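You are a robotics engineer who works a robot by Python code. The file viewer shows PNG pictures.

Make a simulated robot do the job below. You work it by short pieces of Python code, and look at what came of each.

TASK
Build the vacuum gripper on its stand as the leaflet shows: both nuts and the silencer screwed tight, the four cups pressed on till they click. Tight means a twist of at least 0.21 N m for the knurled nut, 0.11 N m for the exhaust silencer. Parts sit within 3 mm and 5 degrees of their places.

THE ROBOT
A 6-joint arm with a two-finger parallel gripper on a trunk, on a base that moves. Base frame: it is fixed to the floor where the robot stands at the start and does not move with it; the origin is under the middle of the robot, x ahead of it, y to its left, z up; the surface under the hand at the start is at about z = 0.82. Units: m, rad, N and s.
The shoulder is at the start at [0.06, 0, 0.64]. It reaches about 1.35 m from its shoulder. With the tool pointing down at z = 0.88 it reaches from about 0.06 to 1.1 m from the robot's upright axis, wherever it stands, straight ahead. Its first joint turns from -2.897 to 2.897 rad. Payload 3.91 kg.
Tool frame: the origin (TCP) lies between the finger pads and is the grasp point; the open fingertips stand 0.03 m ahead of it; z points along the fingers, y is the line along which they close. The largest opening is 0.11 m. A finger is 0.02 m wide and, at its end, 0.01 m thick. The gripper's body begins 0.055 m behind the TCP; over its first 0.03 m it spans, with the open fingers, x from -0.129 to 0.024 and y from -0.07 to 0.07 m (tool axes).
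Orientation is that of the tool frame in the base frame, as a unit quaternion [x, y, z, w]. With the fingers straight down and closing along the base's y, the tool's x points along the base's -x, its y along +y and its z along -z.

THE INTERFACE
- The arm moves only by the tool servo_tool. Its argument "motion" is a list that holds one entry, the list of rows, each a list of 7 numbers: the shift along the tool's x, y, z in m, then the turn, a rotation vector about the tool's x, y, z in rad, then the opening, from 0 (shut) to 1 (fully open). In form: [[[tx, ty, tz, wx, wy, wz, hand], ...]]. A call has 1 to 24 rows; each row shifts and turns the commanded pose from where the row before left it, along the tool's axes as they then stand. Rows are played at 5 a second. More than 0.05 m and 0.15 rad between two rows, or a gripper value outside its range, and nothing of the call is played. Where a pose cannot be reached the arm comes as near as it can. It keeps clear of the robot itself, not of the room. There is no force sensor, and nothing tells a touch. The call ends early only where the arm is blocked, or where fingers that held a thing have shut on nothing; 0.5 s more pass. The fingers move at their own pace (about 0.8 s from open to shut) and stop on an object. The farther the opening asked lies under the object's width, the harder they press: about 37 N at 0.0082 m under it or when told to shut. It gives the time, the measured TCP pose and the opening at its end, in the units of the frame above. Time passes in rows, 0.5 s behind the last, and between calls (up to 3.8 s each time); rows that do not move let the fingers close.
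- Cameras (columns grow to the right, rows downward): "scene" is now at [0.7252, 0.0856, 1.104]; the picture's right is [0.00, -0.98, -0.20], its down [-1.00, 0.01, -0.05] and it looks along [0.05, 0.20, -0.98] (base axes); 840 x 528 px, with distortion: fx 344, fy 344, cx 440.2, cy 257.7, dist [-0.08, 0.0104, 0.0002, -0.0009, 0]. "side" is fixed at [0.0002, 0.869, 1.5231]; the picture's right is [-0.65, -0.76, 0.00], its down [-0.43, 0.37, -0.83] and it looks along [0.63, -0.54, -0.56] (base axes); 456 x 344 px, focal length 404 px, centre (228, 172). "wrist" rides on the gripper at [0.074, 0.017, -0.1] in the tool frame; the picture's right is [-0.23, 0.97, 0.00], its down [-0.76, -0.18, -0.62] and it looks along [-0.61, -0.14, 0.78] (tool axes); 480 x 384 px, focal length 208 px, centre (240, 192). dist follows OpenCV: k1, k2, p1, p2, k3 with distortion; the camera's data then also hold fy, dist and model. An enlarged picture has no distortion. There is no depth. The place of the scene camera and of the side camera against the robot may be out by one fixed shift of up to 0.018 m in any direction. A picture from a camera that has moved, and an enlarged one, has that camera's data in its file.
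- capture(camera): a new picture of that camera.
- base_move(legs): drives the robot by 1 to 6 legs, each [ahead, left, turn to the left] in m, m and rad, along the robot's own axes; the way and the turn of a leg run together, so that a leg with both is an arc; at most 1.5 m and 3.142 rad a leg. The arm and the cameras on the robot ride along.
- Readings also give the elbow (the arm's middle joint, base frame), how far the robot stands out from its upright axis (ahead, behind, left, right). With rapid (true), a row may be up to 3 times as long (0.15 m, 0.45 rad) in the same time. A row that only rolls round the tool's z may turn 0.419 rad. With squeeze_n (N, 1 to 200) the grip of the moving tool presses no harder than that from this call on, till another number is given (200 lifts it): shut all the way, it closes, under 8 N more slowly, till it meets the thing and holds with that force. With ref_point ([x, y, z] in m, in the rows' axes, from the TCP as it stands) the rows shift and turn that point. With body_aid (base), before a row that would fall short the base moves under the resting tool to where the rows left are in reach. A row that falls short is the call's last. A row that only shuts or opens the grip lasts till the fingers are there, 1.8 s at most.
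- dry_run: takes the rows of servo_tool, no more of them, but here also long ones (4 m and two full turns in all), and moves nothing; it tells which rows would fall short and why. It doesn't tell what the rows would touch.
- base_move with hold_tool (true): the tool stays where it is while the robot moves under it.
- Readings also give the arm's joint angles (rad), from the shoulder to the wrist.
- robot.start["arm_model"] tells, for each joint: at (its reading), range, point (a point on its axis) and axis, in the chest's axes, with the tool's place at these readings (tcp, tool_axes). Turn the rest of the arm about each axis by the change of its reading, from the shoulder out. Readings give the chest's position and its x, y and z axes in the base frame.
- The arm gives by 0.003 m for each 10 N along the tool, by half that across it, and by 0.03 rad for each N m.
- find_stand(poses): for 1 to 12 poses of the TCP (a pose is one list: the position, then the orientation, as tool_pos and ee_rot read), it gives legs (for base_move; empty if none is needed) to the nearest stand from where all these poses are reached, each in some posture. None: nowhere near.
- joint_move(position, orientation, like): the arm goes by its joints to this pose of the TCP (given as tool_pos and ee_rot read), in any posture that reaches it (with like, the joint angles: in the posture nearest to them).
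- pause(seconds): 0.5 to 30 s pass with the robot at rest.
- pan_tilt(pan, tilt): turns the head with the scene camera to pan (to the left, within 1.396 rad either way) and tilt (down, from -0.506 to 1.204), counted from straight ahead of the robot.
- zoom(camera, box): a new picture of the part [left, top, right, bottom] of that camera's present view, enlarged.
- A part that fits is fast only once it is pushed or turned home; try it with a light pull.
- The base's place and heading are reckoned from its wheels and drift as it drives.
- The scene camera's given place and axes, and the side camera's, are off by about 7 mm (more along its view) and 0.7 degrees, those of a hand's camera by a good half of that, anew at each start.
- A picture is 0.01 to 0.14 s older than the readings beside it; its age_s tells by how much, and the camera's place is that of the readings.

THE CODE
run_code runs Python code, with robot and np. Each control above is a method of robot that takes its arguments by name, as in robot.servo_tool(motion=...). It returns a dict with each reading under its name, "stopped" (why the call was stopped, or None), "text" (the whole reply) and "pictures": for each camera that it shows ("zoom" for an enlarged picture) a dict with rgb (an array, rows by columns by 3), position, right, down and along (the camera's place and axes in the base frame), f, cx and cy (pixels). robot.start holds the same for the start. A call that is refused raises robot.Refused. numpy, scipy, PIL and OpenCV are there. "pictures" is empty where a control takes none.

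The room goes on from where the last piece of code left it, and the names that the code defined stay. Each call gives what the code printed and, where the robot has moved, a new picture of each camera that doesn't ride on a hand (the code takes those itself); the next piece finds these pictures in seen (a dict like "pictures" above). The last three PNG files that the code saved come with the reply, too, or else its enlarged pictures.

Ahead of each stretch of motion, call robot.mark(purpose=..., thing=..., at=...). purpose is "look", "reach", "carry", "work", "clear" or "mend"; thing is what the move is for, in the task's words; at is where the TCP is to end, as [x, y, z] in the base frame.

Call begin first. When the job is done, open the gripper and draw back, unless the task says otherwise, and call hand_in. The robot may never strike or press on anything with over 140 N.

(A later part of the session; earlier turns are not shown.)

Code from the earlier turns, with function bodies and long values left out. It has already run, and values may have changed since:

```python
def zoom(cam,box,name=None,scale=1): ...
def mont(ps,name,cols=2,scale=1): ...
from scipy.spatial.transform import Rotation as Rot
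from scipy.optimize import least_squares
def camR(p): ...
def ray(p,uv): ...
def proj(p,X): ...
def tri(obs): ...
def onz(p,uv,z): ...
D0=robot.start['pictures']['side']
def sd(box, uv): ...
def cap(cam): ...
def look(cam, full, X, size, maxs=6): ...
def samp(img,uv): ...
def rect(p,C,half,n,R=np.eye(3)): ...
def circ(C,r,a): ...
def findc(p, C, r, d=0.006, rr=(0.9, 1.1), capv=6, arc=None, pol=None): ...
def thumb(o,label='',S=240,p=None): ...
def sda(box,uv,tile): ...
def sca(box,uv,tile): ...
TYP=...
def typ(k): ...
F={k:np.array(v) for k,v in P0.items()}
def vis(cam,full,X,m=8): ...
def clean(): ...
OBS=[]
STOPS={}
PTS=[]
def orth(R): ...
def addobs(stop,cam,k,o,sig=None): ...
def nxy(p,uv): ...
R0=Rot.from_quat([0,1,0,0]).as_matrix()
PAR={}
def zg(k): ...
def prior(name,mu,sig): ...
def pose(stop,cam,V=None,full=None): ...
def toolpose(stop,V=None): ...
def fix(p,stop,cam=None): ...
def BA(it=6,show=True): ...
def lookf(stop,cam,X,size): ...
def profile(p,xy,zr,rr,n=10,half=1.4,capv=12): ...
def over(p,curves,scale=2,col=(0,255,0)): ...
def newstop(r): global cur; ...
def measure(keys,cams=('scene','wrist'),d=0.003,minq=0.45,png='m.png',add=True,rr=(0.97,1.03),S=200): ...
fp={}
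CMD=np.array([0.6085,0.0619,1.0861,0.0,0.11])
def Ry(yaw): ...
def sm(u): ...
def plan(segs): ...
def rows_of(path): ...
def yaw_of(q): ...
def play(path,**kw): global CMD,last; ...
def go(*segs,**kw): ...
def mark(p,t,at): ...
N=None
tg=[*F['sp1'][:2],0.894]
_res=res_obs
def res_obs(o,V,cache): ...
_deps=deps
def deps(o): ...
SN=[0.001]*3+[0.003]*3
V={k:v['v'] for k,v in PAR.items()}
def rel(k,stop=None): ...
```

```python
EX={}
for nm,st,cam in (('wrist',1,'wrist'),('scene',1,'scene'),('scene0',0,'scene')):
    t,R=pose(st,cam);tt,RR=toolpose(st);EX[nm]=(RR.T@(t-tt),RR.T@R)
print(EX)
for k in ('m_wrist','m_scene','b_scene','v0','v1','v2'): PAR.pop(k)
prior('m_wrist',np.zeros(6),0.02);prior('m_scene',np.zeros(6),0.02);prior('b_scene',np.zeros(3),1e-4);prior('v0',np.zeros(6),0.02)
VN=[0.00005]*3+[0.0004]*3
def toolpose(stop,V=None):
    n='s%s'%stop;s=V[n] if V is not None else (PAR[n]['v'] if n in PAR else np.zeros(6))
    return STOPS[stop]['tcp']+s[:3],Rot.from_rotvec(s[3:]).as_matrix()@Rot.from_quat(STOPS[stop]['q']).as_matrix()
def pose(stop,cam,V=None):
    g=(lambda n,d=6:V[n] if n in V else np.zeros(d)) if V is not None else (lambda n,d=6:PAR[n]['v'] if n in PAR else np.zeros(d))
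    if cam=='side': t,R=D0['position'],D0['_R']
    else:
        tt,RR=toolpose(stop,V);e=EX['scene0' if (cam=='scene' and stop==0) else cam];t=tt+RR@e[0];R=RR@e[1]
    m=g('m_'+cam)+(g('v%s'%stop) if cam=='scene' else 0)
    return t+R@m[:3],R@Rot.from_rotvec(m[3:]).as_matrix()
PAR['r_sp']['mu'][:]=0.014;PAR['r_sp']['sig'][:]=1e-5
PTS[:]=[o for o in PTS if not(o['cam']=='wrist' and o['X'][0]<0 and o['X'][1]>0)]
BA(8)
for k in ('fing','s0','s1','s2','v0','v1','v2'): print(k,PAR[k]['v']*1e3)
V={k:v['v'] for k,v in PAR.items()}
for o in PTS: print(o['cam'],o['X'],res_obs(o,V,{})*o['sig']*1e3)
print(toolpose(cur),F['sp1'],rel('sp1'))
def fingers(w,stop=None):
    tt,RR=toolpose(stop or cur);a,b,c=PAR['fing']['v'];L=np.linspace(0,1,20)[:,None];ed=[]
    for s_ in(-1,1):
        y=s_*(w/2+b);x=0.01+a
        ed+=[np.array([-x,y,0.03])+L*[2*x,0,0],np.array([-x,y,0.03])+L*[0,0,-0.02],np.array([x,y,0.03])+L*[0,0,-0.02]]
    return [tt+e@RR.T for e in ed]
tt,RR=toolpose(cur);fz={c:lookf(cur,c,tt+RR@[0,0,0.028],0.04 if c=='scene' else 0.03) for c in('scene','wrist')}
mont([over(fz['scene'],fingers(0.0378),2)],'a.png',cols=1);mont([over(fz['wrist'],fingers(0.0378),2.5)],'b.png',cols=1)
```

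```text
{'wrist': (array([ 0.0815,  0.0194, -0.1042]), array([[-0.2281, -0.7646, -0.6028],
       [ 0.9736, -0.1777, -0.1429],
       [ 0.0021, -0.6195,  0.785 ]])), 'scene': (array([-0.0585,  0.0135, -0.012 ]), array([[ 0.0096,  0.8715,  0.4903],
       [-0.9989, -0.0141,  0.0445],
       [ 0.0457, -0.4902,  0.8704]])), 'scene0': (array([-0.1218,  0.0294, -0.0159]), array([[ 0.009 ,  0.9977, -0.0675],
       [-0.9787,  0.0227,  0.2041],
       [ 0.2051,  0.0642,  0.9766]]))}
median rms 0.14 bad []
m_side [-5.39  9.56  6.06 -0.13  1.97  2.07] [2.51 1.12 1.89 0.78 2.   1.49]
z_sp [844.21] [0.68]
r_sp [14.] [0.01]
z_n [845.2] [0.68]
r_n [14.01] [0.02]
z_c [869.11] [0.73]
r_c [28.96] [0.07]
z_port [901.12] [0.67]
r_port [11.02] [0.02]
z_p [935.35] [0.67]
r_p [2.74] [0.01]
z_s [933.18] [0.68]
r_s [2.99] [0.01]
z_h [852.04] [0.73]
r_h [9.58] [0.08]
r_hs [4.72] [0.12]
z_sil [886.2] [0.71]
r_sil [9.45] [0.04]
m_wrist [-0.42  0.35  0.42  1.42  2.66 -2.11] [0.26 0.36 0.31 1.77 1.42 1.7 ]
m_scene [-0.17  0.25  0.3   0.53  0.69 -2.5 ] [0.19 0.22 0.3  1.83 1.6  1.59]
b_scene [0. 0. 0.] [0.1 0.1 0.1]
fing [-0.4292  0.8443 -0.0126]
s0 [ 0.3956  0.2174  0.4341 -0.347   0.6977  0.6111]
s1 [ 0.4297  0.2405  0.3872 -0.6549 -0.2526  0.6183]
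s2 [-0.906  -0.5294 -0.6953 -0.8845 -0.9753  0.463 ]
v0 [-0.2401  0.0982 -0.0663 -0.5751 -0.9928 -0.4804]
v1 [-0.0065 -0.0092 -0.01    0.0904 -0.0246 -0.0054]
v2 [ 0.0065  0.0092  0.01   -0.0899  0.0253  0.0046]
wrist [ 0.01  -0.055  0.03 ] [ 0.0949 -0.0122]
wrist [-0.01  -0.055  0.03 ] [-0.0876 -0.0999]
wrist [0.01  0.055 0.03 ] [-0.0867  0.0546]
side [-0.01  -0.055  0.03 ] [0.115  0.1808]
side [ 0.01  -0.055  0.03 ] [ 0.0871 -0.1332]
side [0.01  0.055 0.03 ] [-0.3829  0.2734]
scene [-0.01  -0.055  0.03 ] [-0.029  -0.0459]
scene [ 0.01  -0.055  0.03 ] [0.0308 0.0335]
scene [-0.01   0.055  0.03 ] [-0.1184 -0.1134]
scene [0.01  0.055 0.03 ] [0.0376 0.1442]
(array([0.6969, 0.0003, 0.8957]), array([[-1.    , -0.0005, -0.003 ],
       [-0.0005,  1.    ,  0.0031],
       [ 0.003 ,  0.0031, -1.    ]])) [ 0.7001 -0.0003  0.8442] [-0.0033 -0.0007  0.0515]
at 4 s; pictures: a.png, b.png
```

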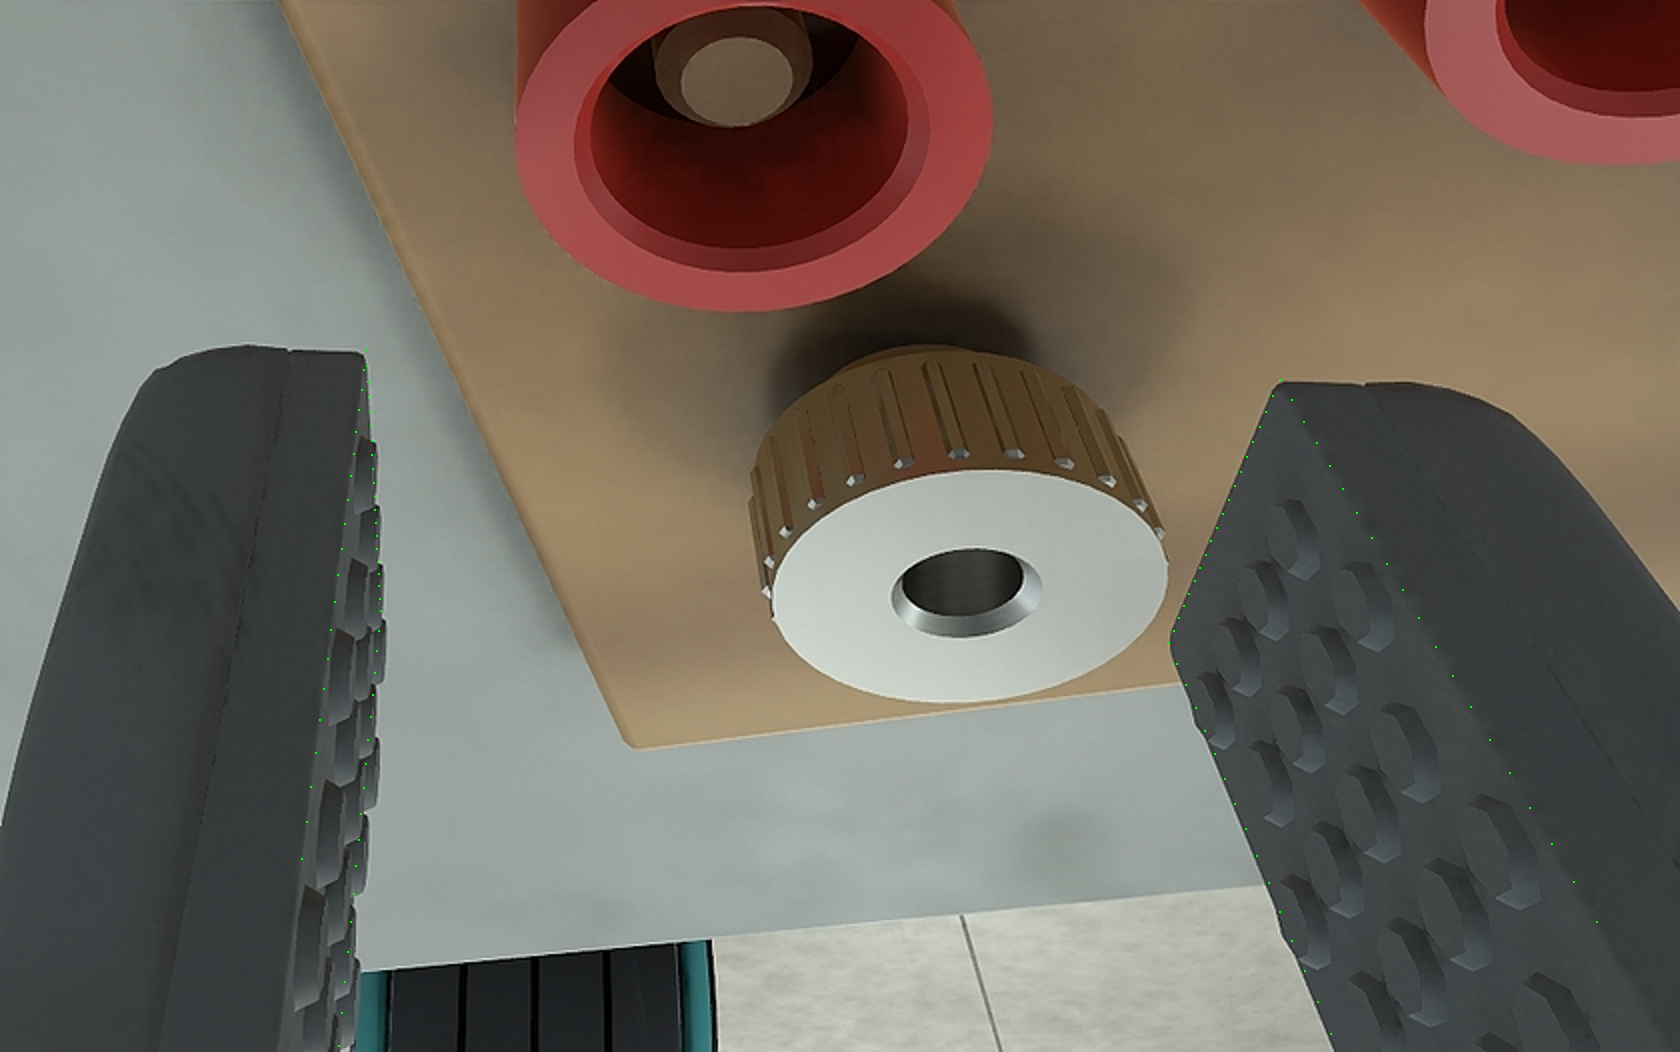

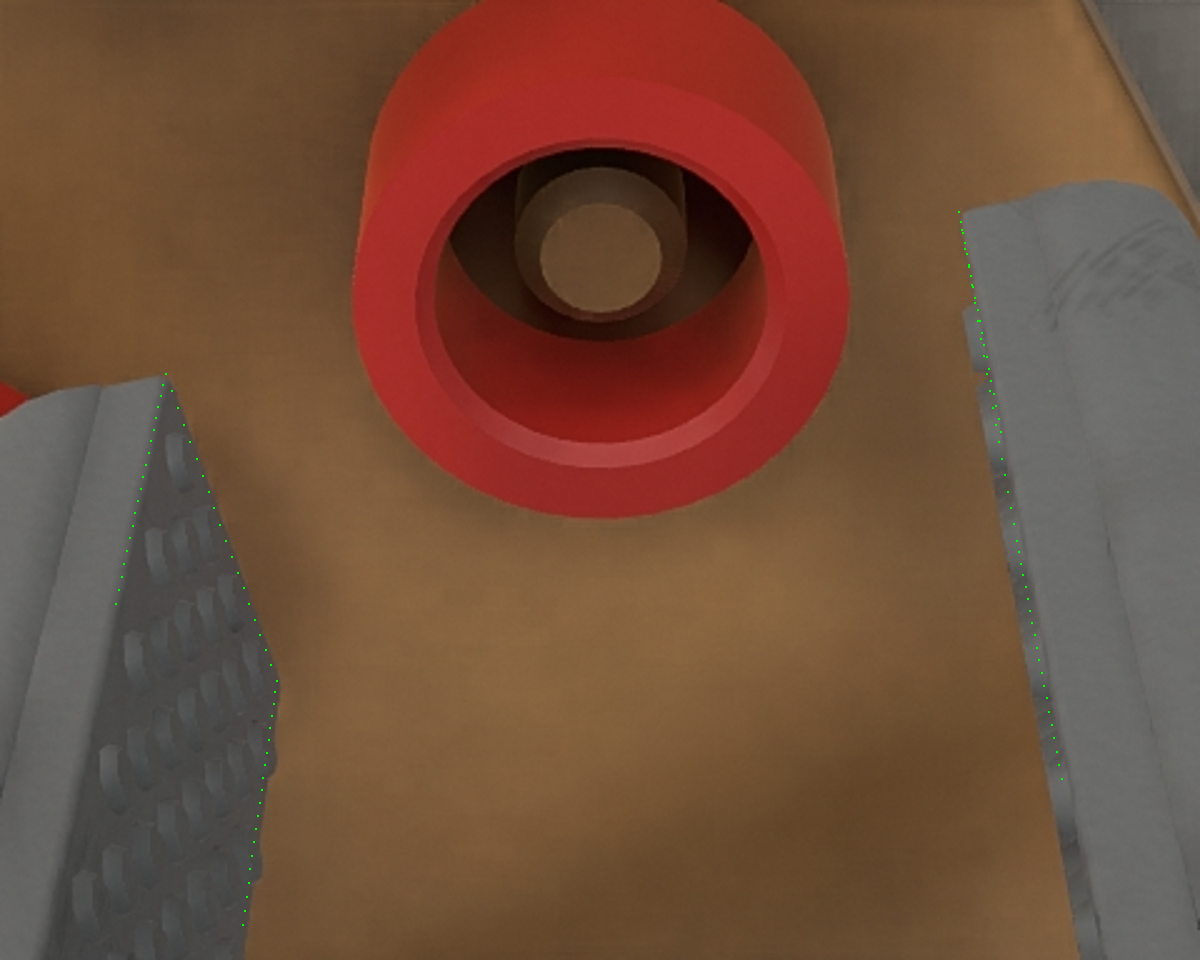

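```python
out=measure(['sp1','n1'],d=0.002,add=False,png=None)
for k,o in out.items(): print(k,((o['C']-F[k[1]])*1e3).round(2),round(o['r']*1e3,3))
assert all(np.linalg.norm(o['C']-F[k[1]])<0.0005 for k,o in out.items())
def off(stop=None):
    s=stop or cur;return STOPS[s]['cmd'][:3]-toolpose(s)[0]
tg=F['sp1']+[0,0,0.0195]+off()
mark('reach','red spacer',tg)
go(([tg[0],tg[1],N,N,N],0.4,0),([N,N,tg[2],N,N],0.8,0.4),([N,N,N,N,N],0.2,0),([N,N,N,N,0.0],0.2,0),squeeze_n=15)
newstop(last)
tt,RR=toolpose(cur)
mont([lookf(cur,'wrist',tt+RR@[0,0,0.028],0.05),lookf(cur,'side',tt+RR@[0,0,0.028],0.05)],'a.png',scale=1.5);clean()
```

```text
('scene', 'sp1') [-0.  0.  0.] 14.004
('scene', 'n1') [0.02 0.01 0.  ] 13.99
('wrist', 'sp1') [0. 0. 0.] 13.993
('wrist', 'n1') [-0.01 -0.    0.  ] 14.007
t 6.3 cmd [ 0.7016 -0.0003  0.862   0.      0.    ] err mm [-2.8  2.2 -0. ] dyaw 0.0000 tilt [-0.004  0.004] w 0.0264 j7 0.0
at 6 s; pictures: scene, side, a.png
```

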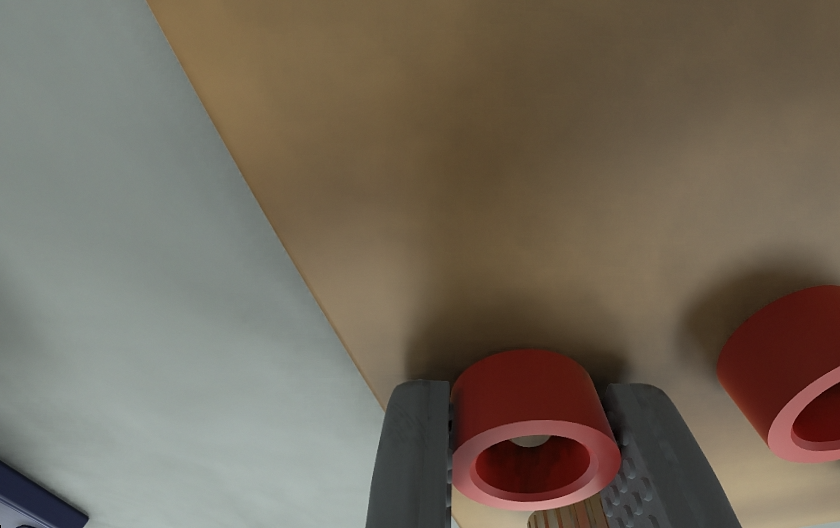

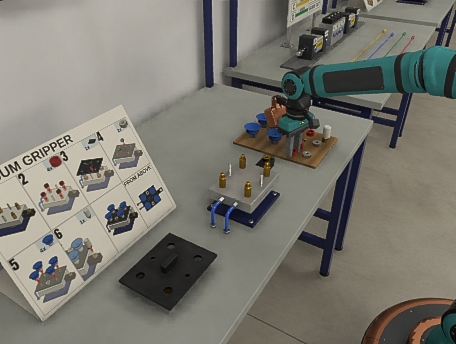

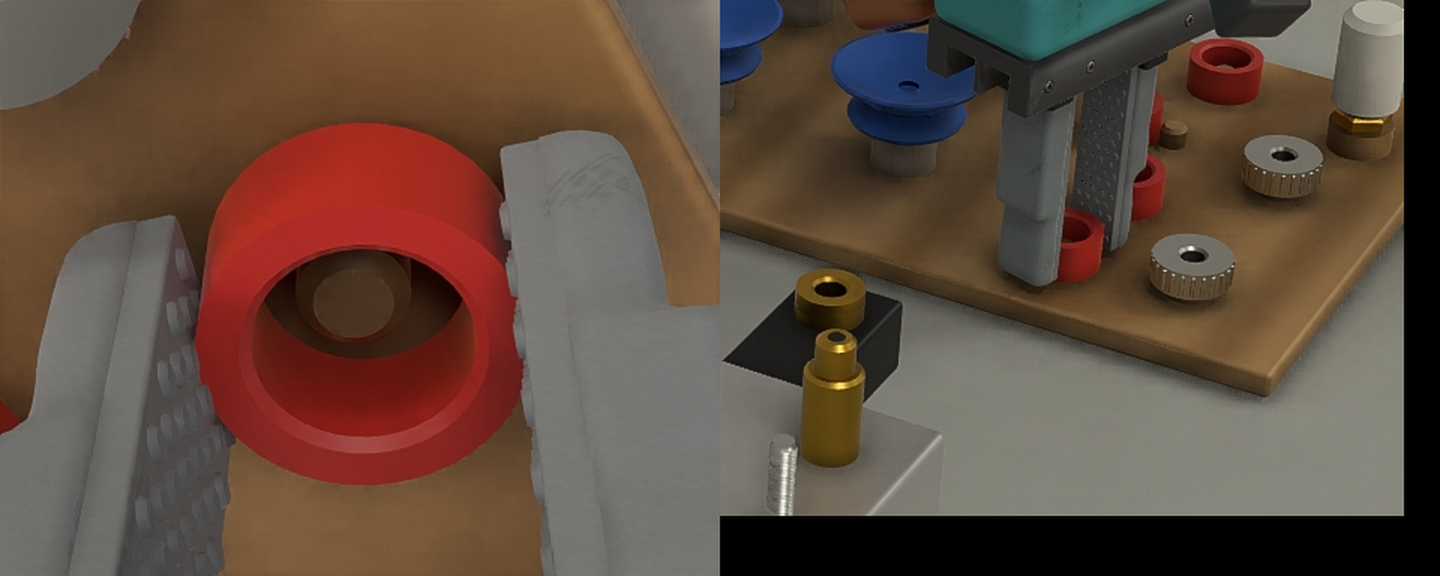

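```python
def solve_stop(stop):
    n='s%s'%stop;prior(n,np.zeros(6),SN);prior('v%s'%stop,np.zeros(6),VN)
    V={k:v['v'] for k,v in PAR.items()};os_=[o for o in OBS if o['stop']==stop and o['cam']!='side' and 'xy_'+o['k'] in V]
    if not os_: return
    def f(x):
        V[n]=x;c={};return np.concatenate([res_obs(o,V,c) for o in os_]+[x/np.array(SN)])
    x=least_squares(f,PAR[n]['v'],loss='soft_l1',x_scale=1e-3).x;x=least_squares(f,x,loss='cauchy',x_scale=1e-3).x;PAR[n]['v']=x;V[n]=x
    for o in os_: o['rms']=float(np.sqrt(np.mean(res_obs(o,V,{})**2)))
STATIC=set(F)-{'sp1'}
def locate(keys=None,png=None,nmax=7):
    t=STOPS[cur]['tcp'];keys=keys or sorted(STATIC,key=lambda k:np.linalg.norm(F[k][:2]-t[:2]))[:nmax]
    measure(keys,cams=('wrist',),d=0.004,minq=0.5,rr=(0.96,1.04),png=None);solve_stop(cur)
    n=sum(o['stop']==cur for o in OBS)
    measure(keys,cams=('scene',),d=0.002 if n>1 else 0.005,minq=0.5,rr=(0.97,1.03) if n>1 else (0.93,1.07),png=png);solve_stop(cur)
    OBS[:]=[o for o in OBS if o['stop']!=cur or o.get('rms',0)<2.5]
    t,R=toolpose(cur);print('loc',[(o['cam'][0],o['k'],round(o.get('rms',-1),1)) for o in OBS if o['stop']==cur]);print('  tcp',t,'-cmd',(-off()*1e3).round(2),'tilt',R[:2,2],'yaw %.4f'%np.arctan2(-R[1,0],-R[0,0]))
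def fit3d(os_,C,r,freer=False,tilt=True):
    def f(x):
        n=np.array([x[3],x[4],1.0]);n/=np.linalg.norm(n);out=[]
        for o in os_:
            p=o['p'];D=np.c_[o['xy'],np.ones(len(o['xy']))]@camR(p).T;s=((x[:3]-p['position'])@n)/(D@n);Q=p['position']+D*s[:,None]-x[:3];q=np.linalg.norm(Q,axis=1)
            g=np.sqrt(1+(np.sum(Q/q[:,None]*D,1)/(D@n))**2);out.append((q-x[5])/g/s*p['f'])
        return np.concatenate(out+[[(x[5]-r)/(1e-3 if freer else 1e-6)],x[3:5]/(0.2 if tilt else 1e-5)])
    x0=least_squares(f,[*C,0,0,r],x_scale=[1e-3]*3+[1e-2]*2+[1e-3]).x
    s=least_squares(f,x0,loss='soft_l1',x_scale=[1e-3]*3+[1e-2]*2+[1e-3]);return s.x,float(np.sqrt(np.mean(s.fun**2)))
def circle3d(C,r,cams=('scene','wrist'),d=0.003,kw={},png=None,rr=(0.95,1.05),minq=0.25,**k3):
    os_=[]
    for cam in cams:
        p=lookf(cur,cam,C,2*r+2*d+0.004);o=findc(p,C,r,d=d,rr=rr,**kw)
        if o is not None and o['q']>minq: os_.append(o)
    x,rms=fit3d(os_,C,r,**k3);clean()
    if png: mont([thumb(o,'',360) for o in os_],png,cols=len(os_))
    return x,rms,[(o['p']['cam'],round(float(o['q']),2)) for o in os_]
def held(tp,zt,**kw):
    t,R=toolpose(cur);x,rms,q=circle3d(t+R@[0,0,zt],TYP[tp]['r'],kw=TYP[tp]['kw'],**kw)
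    print('held',x[:3],'in tool',(rel(x[:3])*1e3).round(2),'lean',x[3:5],'rms %.2f'%rms,q);return x
locate();h=held('sp',0.0195)
hz=F['pC'][2]+0.0335+0.006
tg=np.r_[F['pC'][:2],hz]
mark('carry','red spacer',[*tg[:2],0.93])
go(([N,N,hz+0.02,N,N],1.0,0),([tg[0],tg[1],N,N,N],2.4,0.6),([N,N,hz,N,N],0.6,0.4))
newstop(last);locate();h=held('sp',0.0195);print('to post',(F['pC']-h[:3])*1e3)
tt,RR=toolpose(cur)
mont([lookf(cur,'wrist',tt+RR@[0,0,0.035],0.07),lookf(cur,'side',tt+RR@[0,0,0.035],0.05)],'a.png',scale=1.5);clean()
```

```text
loc [('w', 'n1', 0.2), ('w', 'sp2', 0.2), ('w', 'n2', 0.2), ('w', 'sp3', 0.1)]
  tcp [0.6999 0.0002 0.8641] -cmd [-1.66  0.57  2.11] tilt [0.0014 0.0034] yaw 0.0004
held [0.7007 0.0004 0.8452] in tool [-0.76  0.14 18.93] lean [-0.0049 -0.0004] rms 0.18 [('scene', 0.85), ('wrist', 0.77)]
t 10.4 cmd [0.6474 0.3363 0.9748 0.     0.    ] err mm [-1.9  0.8  1.7] dyaw -0.0000 tilt [-0.002 -0.002] w 0.0264 j7 0.522
loc [('w', 'pD', 0.3), ('w', 'sB', 0.5), ('w', 'pA', 0.3), ('w', 'pB', 0.2), ('w', 'port', 0.2), ('s', 'sA', 0.5), ('s', 'pD', 0.7)]
  tcp [0.6457 0.337  0.9769] -cmd [-1.67  0.63  2.1 ] tilt [-0.0016  0.0009] yaw 0.0010
held [0.6465 0.3371 0.958 ] in tool [-0.81  0.12 18.94] lean [-0.002   0.0028] rms 0.20 [('scene', 0.75), ('wrist', 0.79)]
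to post [  0.8914  -0.7745 -22.6541]
at 10 s; pictures: scene, side, a.png
```

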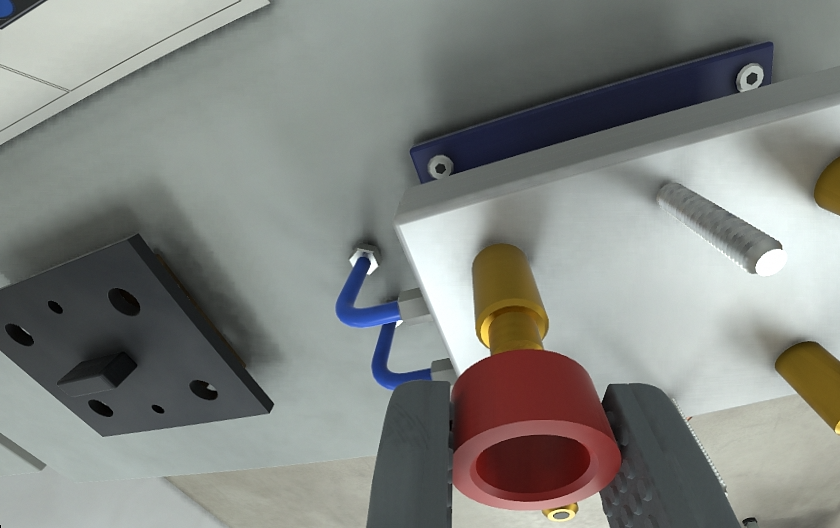

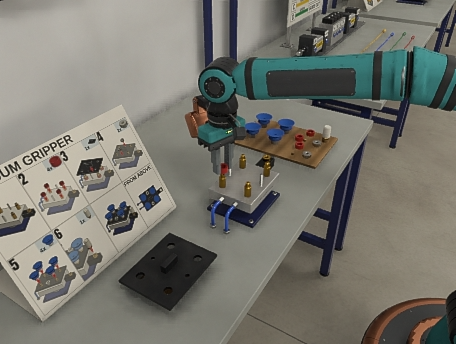

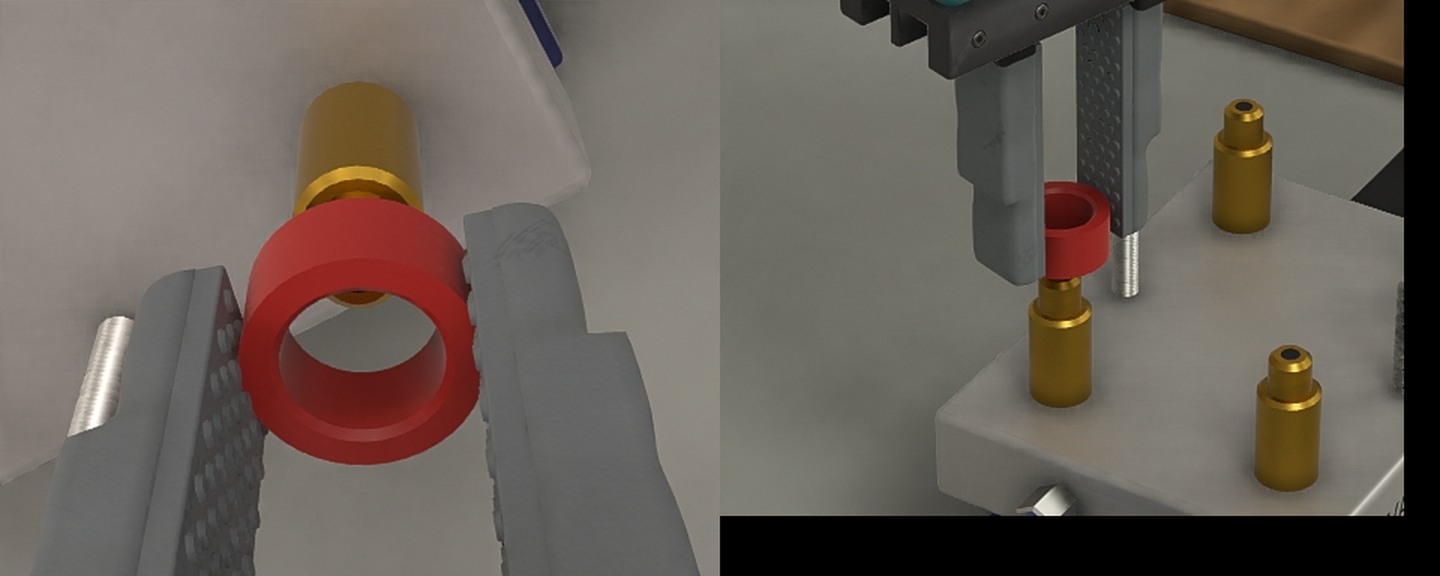

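```python
measure(['hA','hB','hC','hD','hsA','hsB'],d=0.003,minq=0.5)
BA(4,show=False)
t,R=toolpose(cur);h=held('sp',0.019);print('to post',(F['pC']-h[:3])*1e3)
for s in range(2,cur+1): print(s,-off(s)*1e3,toolpose(s)[1][:2,2])
for cam in('scene','wrist'):
    p=lookf(cur,cam,F['pC']-[0,0,0.025],0.05);print(cam,[tuple(map(float,x)) for x in profile(p,F['pC'],(0.89,0.93),(0.007,0.011),n=3,half=1.2)])
    a0=np.arctan2(*(p['position'][:2]-F['pC'][:2])[::-1])
    o=findc(p,F['pC']-[0,0,0.0403],0.009,d=0.002,rr=(0.97,1.03),arc=(a0-1.3,a0+1.3));print(o['C']-F['pC'],o['r'],o['q'])
for k in F: print(k,F[k])
clean()
```

```text
median rms 0.16 bad []
held [0.6462 0.3376 0.9574] in tool [-0.79  0.12 18.9 ] lean [-0.002   0.0028] rms 0.18 [('scene', 0.88), ('wrist', 0.79)]
to post [  0.8837  -0.7748 -22.579 ]
2 [-1.7224  0.3809  1.1739] [-0.004   0.0029]
3 [-1.9119  0.9243  1.5779] [0.0001 0.003 ]
4 [-1.8938  1.1113  1.4808] [-0.0032 -0.0001]
scene [(924.0, 7.8, 4.6), (894.6, 9.0, 3.8), (923.0, 9.2, 2.6)]
[-0.      0.     -0.0403] 0.008982509048802469 0.96
wrist [(923.8, 7.7, 5.3), (922.4, 8.9, 4.7), (894.4, 8.9, 3.0)]
[-0.      0.     -0.0403] 0.008913512394550752 0.91
sp1 [0.6998 0.     0.8437]
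sp2 [ 0.7141 -0.049   0.8437]
sp3 [ 0.748  -0.0876  0.8437]
n1 [ 0.6586 -0.0197  0.8447]
n2 [ 0.6824 -0.0986  0.8447]
c1 [ 0.7866 -0.0091  0.8686]
c2 [0.8675 0.0167 0.8686]
c3 [ 0.8124 -0.09    0.8686]
c4 [ 0.8933 -0.0642  0.8686]
port [0.6656 0.1569 0.9006]
pA [0.6786 0.2377 0.9348]
pB [0.6082 0.2152 0.9348]
pC [0.6471 0.3368 0.9348]
pD [0.5766 0.3143 0.9348]
sA [0.6724 0.2902 0.9326]
sB [0.5829 0.2617 0.9326]
sp4 [ 0.7453 -0.1428  0.8437]
hA [0.5941 0.5361 0.8515]
hB [0.5235 0.5136 0.8515]
hC [0.5625 0.635  0.8515]
hD [0.4919 0.6127 0.8515]
hsA [0.5879 0.5886 0.8515]
hsB [0.4982 0.5602 0.8515]
sil [ 0.6837 -0.1468  0.8857]
at 10 s; pictures: m.png
```

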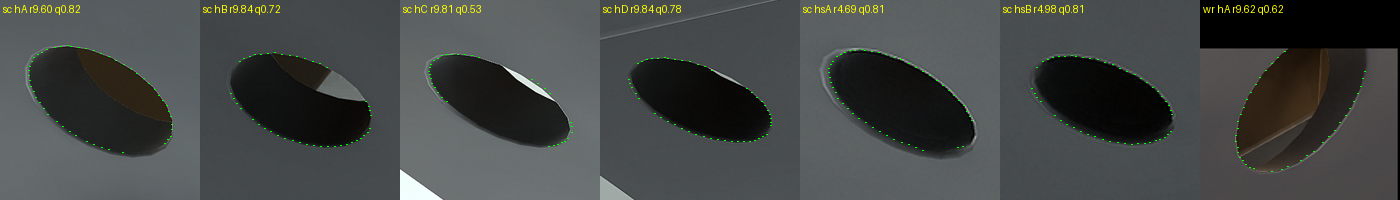

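```python
ZM=lambda:F['pC'][2]-0.0403
tg=CMD[:3]+np.r_[F['pC'][:2],ZM()+0.0142]-h[:3]
mark('carry','red spacer',tg)
go(([tg[0],tg[1],N,N,N],0.4,0),([N,N,tg[2],N,N],1.6,0.4))
OFF=off().copy()
_ns=newstop
def newstop(r=None):
    s=_ns(r or last);prior('s%s'%s,np.zeros(6),SN)
    d=CMD[:3]-OFF-STOPS[s]['tcp']
    if np.linalg.norm(d)<0.004: PAR['s%s'%s]['v'][:3]=d
    return s
newstop();locate();h=held('sp',0.019);print('gap under spacer',(h[2]-0.014-ZM())*1e3,(F['pC']-h[:3])*1e3)
```

```text
t 12.2 cmd [0.6483 0.3356 0.9262 0.     0.    ] err mm [-1.6  2.1  0.8] dyaw -0.0000 tilt [-0.004 -0.002] w 0.0264 j7 0.52
loc [('w', 'pC', 0.2), ('w', 'pD', 0.3), ('w', 'sB', 0.2), ('w', 'pA', 0.2), ('w', 'pB', 0.3), ('w', 'port', 0.1)]
  tcp [0.6469 0.3366 0.9285] -cmd [-1.39  1.02  2.37] tilt [-0.0038 -0.0001] yaw 0.0006
held [0.6476 0.3367 0.9096] in tool [-0.8   0.11 18.92] lean [0.0005 0.0021] rms 0.24 [('scene', 0.63), ('wrist', 0.58)]
gap under spacer 1.0795004139906306 [-0.5023  0.095  25.2205]
at 12 s; pictures: scene, side, 244_zoom.png, 245_zoom.png, 246_zoom.png
```

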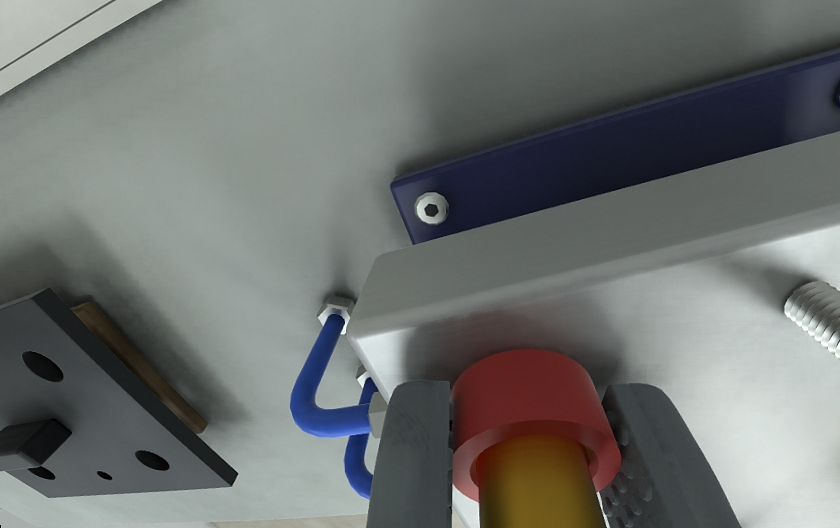

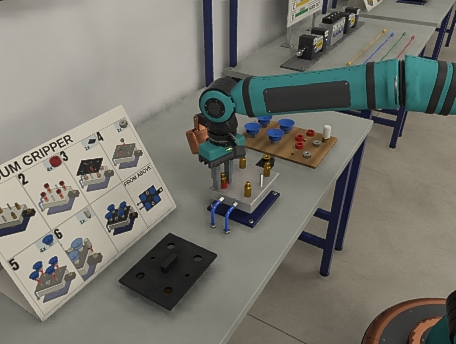

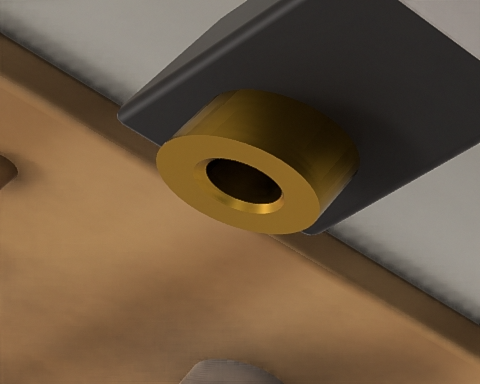

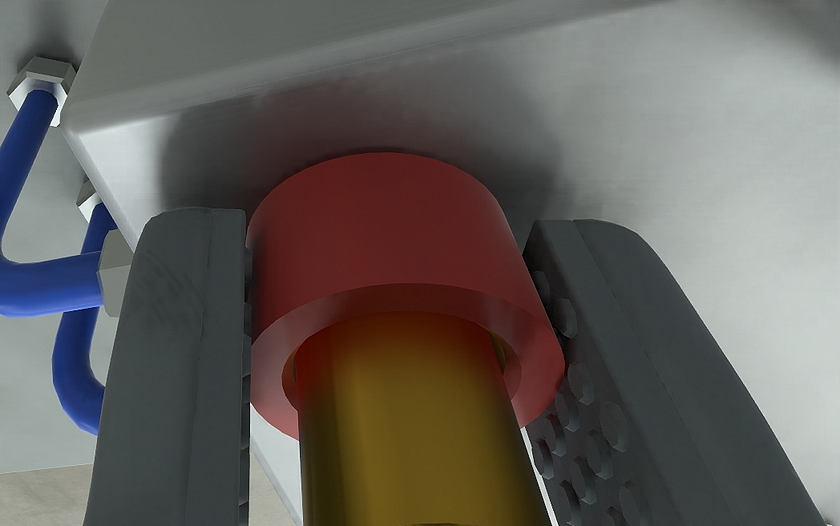

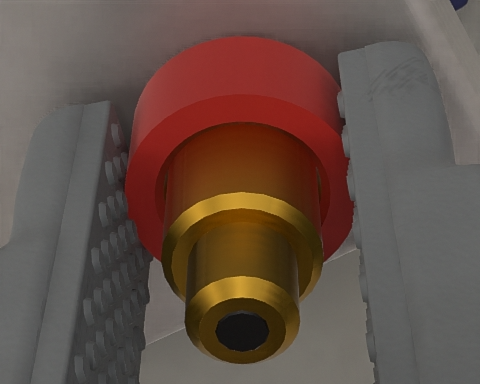

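```python
def pic(zt=0.03,size=0.07,name='a.png',side=0.06):
    tt,RR=toolpose(cur);mont([lookf(cur,'wrist',tt+RR@[0,0,zt],size),lookf(cur,'side',tt+RR@[0,0,zt],side)],name,scale=1.3);clean()
OFF=np.array([0.0018,-0.0009,-0.0017])
def release_spacer(dz=0):
    mark('clear','red spacer',[CMD[0],CMD[1],0.978])
    go(([N,N,CMD[2]-dz,N,N],0.2,0),([N,N,N,N,0.038],0.2,0 if dz else 0.2),([N]*5,0.4,0),([N,N,0.978,N,N],0.8,0))
def reach_spacer(k,T=2.2):
    tg=F[k]+[0,0,0.019]+OFF;mark('reach','red spacer',tg)
    go(([tg[0],tg[1],N,N,N],T,0),([N,N,0.905,N,N],0.8,0.7),([N,N,tg[2],N,N],0.8,0.3))
    newstop();locate();print(k,'in tool',rel(k)*1e3)
release_spacer(0.0009)
reach_spacer('sp2',2.6);pic()
```

```text
t 14.6 cmd [0.6483 0.3356 0.978  0.     0.038 ] err mm [-1.1  1.8 -0.6] dyaw -0.0000 tilt [-0.004 -0.002] w 0.0377 j7 0.522
t 18.8 cmd [ 0.7159 -0.0499  0.861   0.      0.038 ] err mm [-0.6 -0.7  0. ] dyaw -0.0000 tilt [-0.004 -0.002] w 0.0377 j7 -0.079
loc [('w', 'sp2', 0.2), ('w', 'n2', 0.2), ('w', 'n1', 0.2), ('w', 'sp4', 0.1), ('w', 'sil', 0.1), ('s', 'sp2', 0.2)]
  tcp [ 0.7146 -0.051   0.8618] -cmd [-1.32 -1.15  0.76] tilt [-0.0042  0.0009] yaw 0.0007
sp2 in tool [ 0.4065  2.032  18.0643]
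at 19 s; pictures: scene, side, a.png
```

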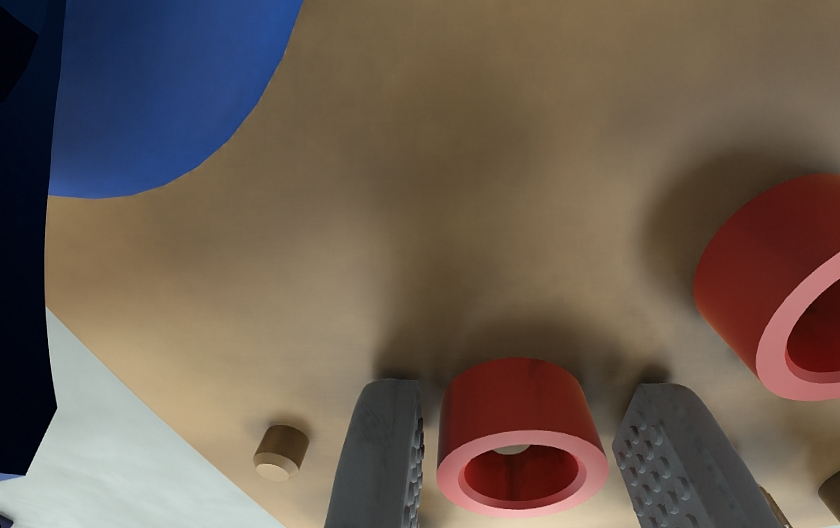

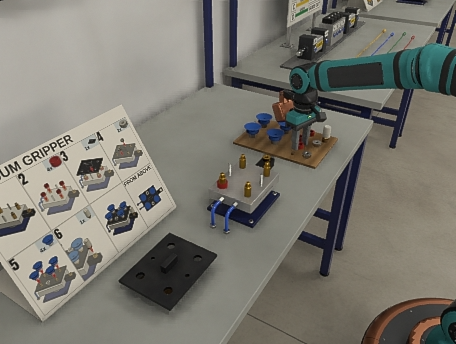

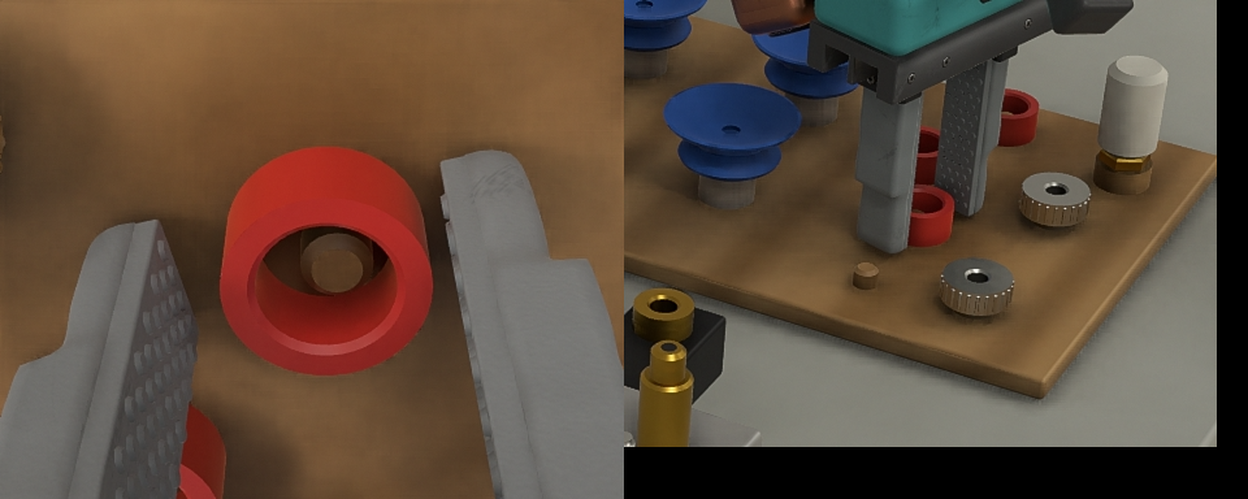

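```python
def grip_spacer(k):
    tg=F[k]+[0,0,0.019]+off();STATIC.discard(k)
    go(([tg[0],tg[1],tg[2],N,0.034],0.2,0),([N,N,N,N,0.0],0.2,0),squeeze_n=15)
    assert 0.025<last['width']<0.029
def carry_spacer(post,T=2.4):
    global h
    hz=F[post][2]+0.033+0.005;tg=F[post]+OFF
    mark('carry','red spacer',[*tg[:2],0.926])
    go(([N,N,hz+0.02,N,N],1.0,0),([tg[0],tg[1],N,N,N],T,0.6),([N,N,hz,N,N],0.6,0.4))
    newstop();locate();h=held('sp',0.019);print('to post',(F[post]-h[:3])*1e3)
grip_spacer('sp2');carry_spacer('pD',2.6);pic()
```

```text
t 19.8 cmd [ 0.7154 -0.0478  0.8619  0.      0.    ] err mm [-0.6 -1.5  0.4] dyaw 0.0000 tilt [-0.004  0.   ] w 0.0264 j7 -0.075
t 24.1 cmd [0.5784 0.3134 0.9728 0.     0.    ] err mm [-0.5  0.2  0.7] dyaw -0.0000 tilt [-0.004 -0.002] w 0.0264 j7 0.545
loc [('w', 'sB', 0.2), ('w', 'pB', 0.2), ('w', 'port', 0.1), ('s', 'sB', 0.3)]
  tcp [0.5769 0.3133 0.9732] -cmd [-1.46 -0.09  0.33] tilt [-0.005  -0.0003] yaw 0.0009
held [0.5763 0.3134 0.9545] in tool [ 0.57  0.1  18.65] lean [0.0016 0.0007] rms 0.20 [('scene', 0.93), ('wrist', 0.82)]
to post [  0.3193   0.9    -19.6876]
at 24 s; pictures: scene, side, a.png
```

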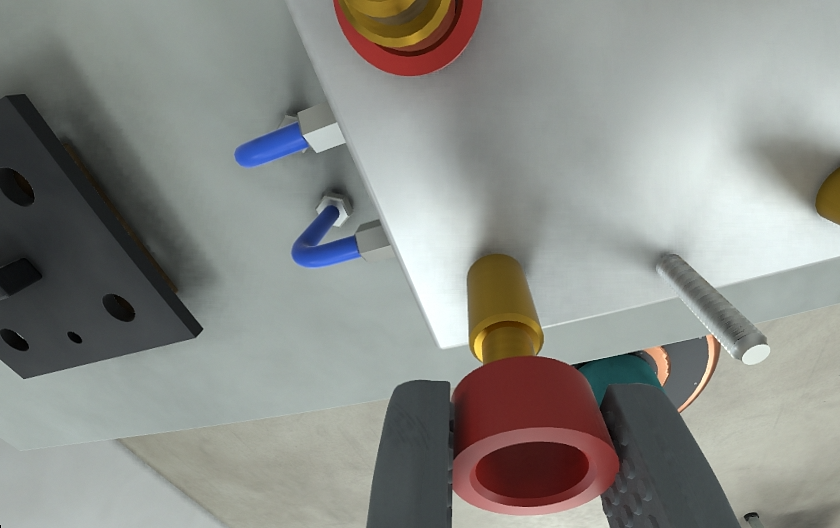

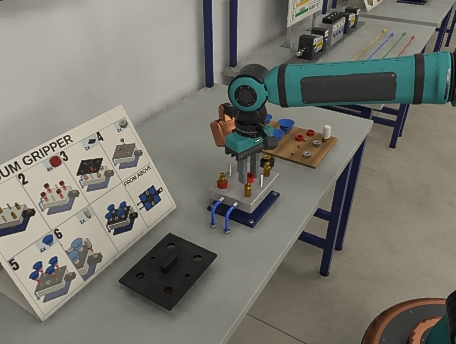

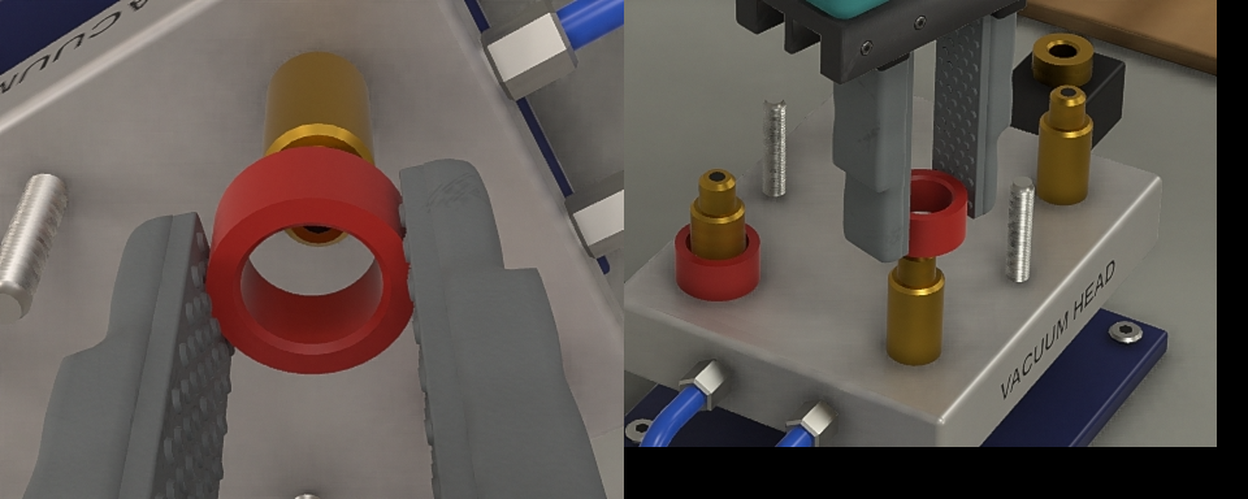

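```python
p=lookf(cur,'side',F['pC']-[0,0,0.026],0.05);print('first spacer',ZM(),[tuple(map(float,x)) for x in profile(p,F['pC'],(0.89,0.915),(0.0135,0.0145),n=3)])
def seat_spacer(post):
    global h
    tg=CMD[:3]+np.r_[F[post][:2],ZM()+0.0137]-h[:3]+[-0.0002,0,0]
    mark('carry','red spacer',tg)
    go(([tg[0],tg[1],N,N,N],0.4,0),([N,N,tg[2],N,N],1.4,0.4))
    newstop();locate();h=held('sp',0.019);g=h[2]-0.014-ZM();print('gap under spacer',g*1e3,(F[post]-h[:3])*1e3);return g
g=seat_spacer('pD');pic()
```

```text
first spacer 0.8945443770083611 [(895.0, 13.9, 4.8), (909.0, 13.9, 2.1), (911.4, 13.5, 1.8)]
t 25.8 cmd [0.5785 0.3143 0.9266 0.     0.    ] err mm [-0.9 -1.4  0.5] dyaw 0.0000 tilt [-0.004  0.002] w 0.0264 j7 0.545
loc [('w', 'pD', 0.3), ('w', 'sB', 0.2), ('w', 'pB', 0.2)]
  tcp [0.5775 0.3138 0.9284] -cmd [-0.96 -0.58  1.88] tilt [-0.0046  0.0018] yaw 0.0010
held [0.5769 0.3139 0.9099] in tool [ 0.59  0.09 18.55] lean [-0.0035 -0.0045] rms 0.35 [('scene', 0.51), ('wrist', 0.57)]
gap under spacer 1.343595297229605 [-0.2813  0.4526 24.9564]
at 26 s; pictures: scene, side, a.png
```

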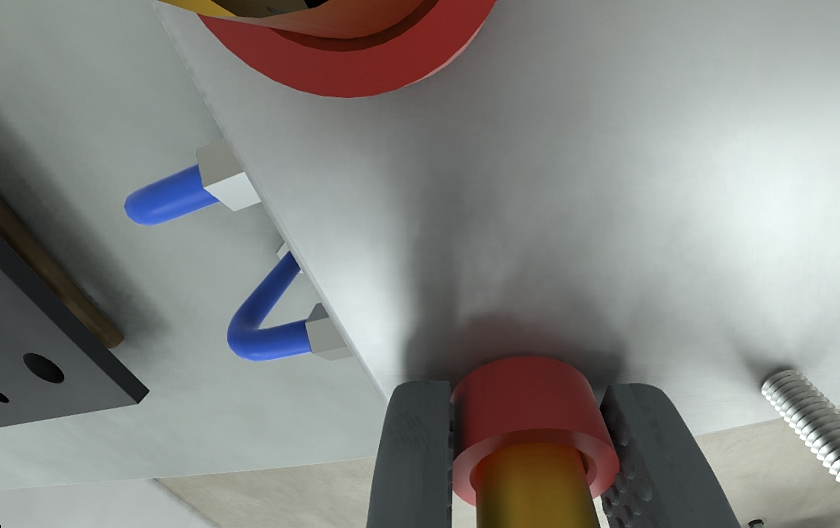

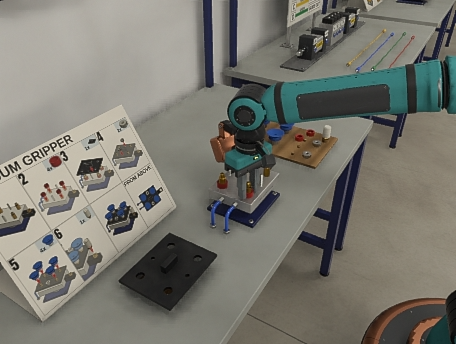

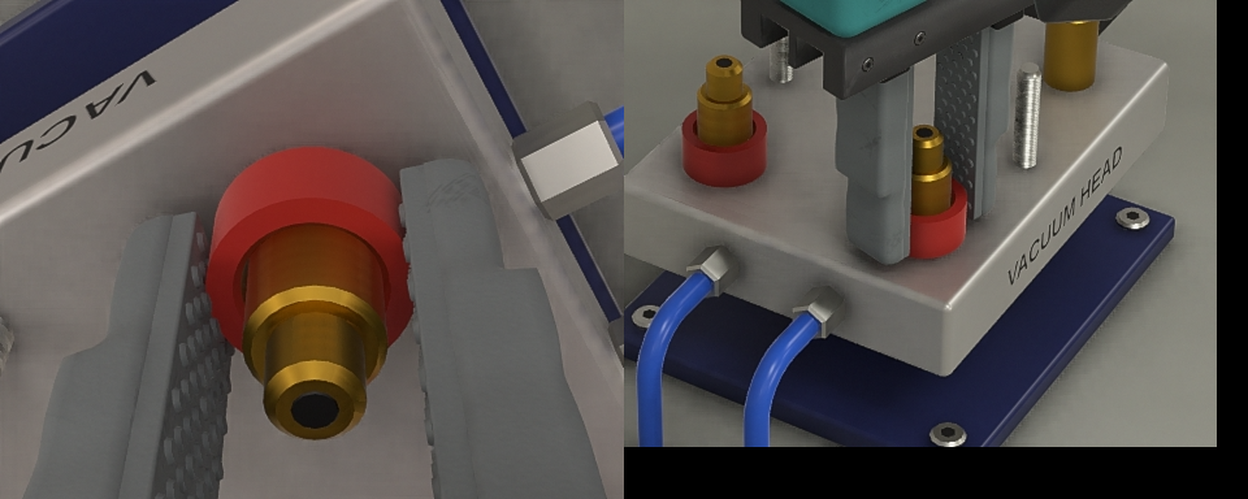

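```python
OFF=np.array([0.0015,0.0,-0.0012])
release_spacer(0.001)
reach_spacer('sp3',2.9);pic()
```

```text
t 28.0 cmd [0.5785 0.3143 0.978  0.     0.038 ] err mm [ 0.6 -0.3  1. ] dyaw 0.0000 tilt [-0.002  0.002] w 0.0375 j7 0.543
t 32.6 cmd [ 0.7495 -0.0876  0.8615  0.      0.038 ] err mm [-0.5  0.8  0.8] dyaw 0.0000 tilt [ 0.    -0.002] w 0.0375 j7 -0.126
loc [('w', 'sp3', 0.2), ('w', 'sp4', 0.1), ('w', 'n2', 0.2), ('w', 'c1', 0.1), ('w', 'sil', 0.2)]
  tcp [ 0.7488 -0.0875  0.8622] -cmd [-0.76  0.07  0.75] tilt [-0.0011 -0.0018] yaw 0.0006
sp3 in tool [ 0.7228 -0.0315 18.5559]
at 33 s; pictures: scene, side, a.png
```

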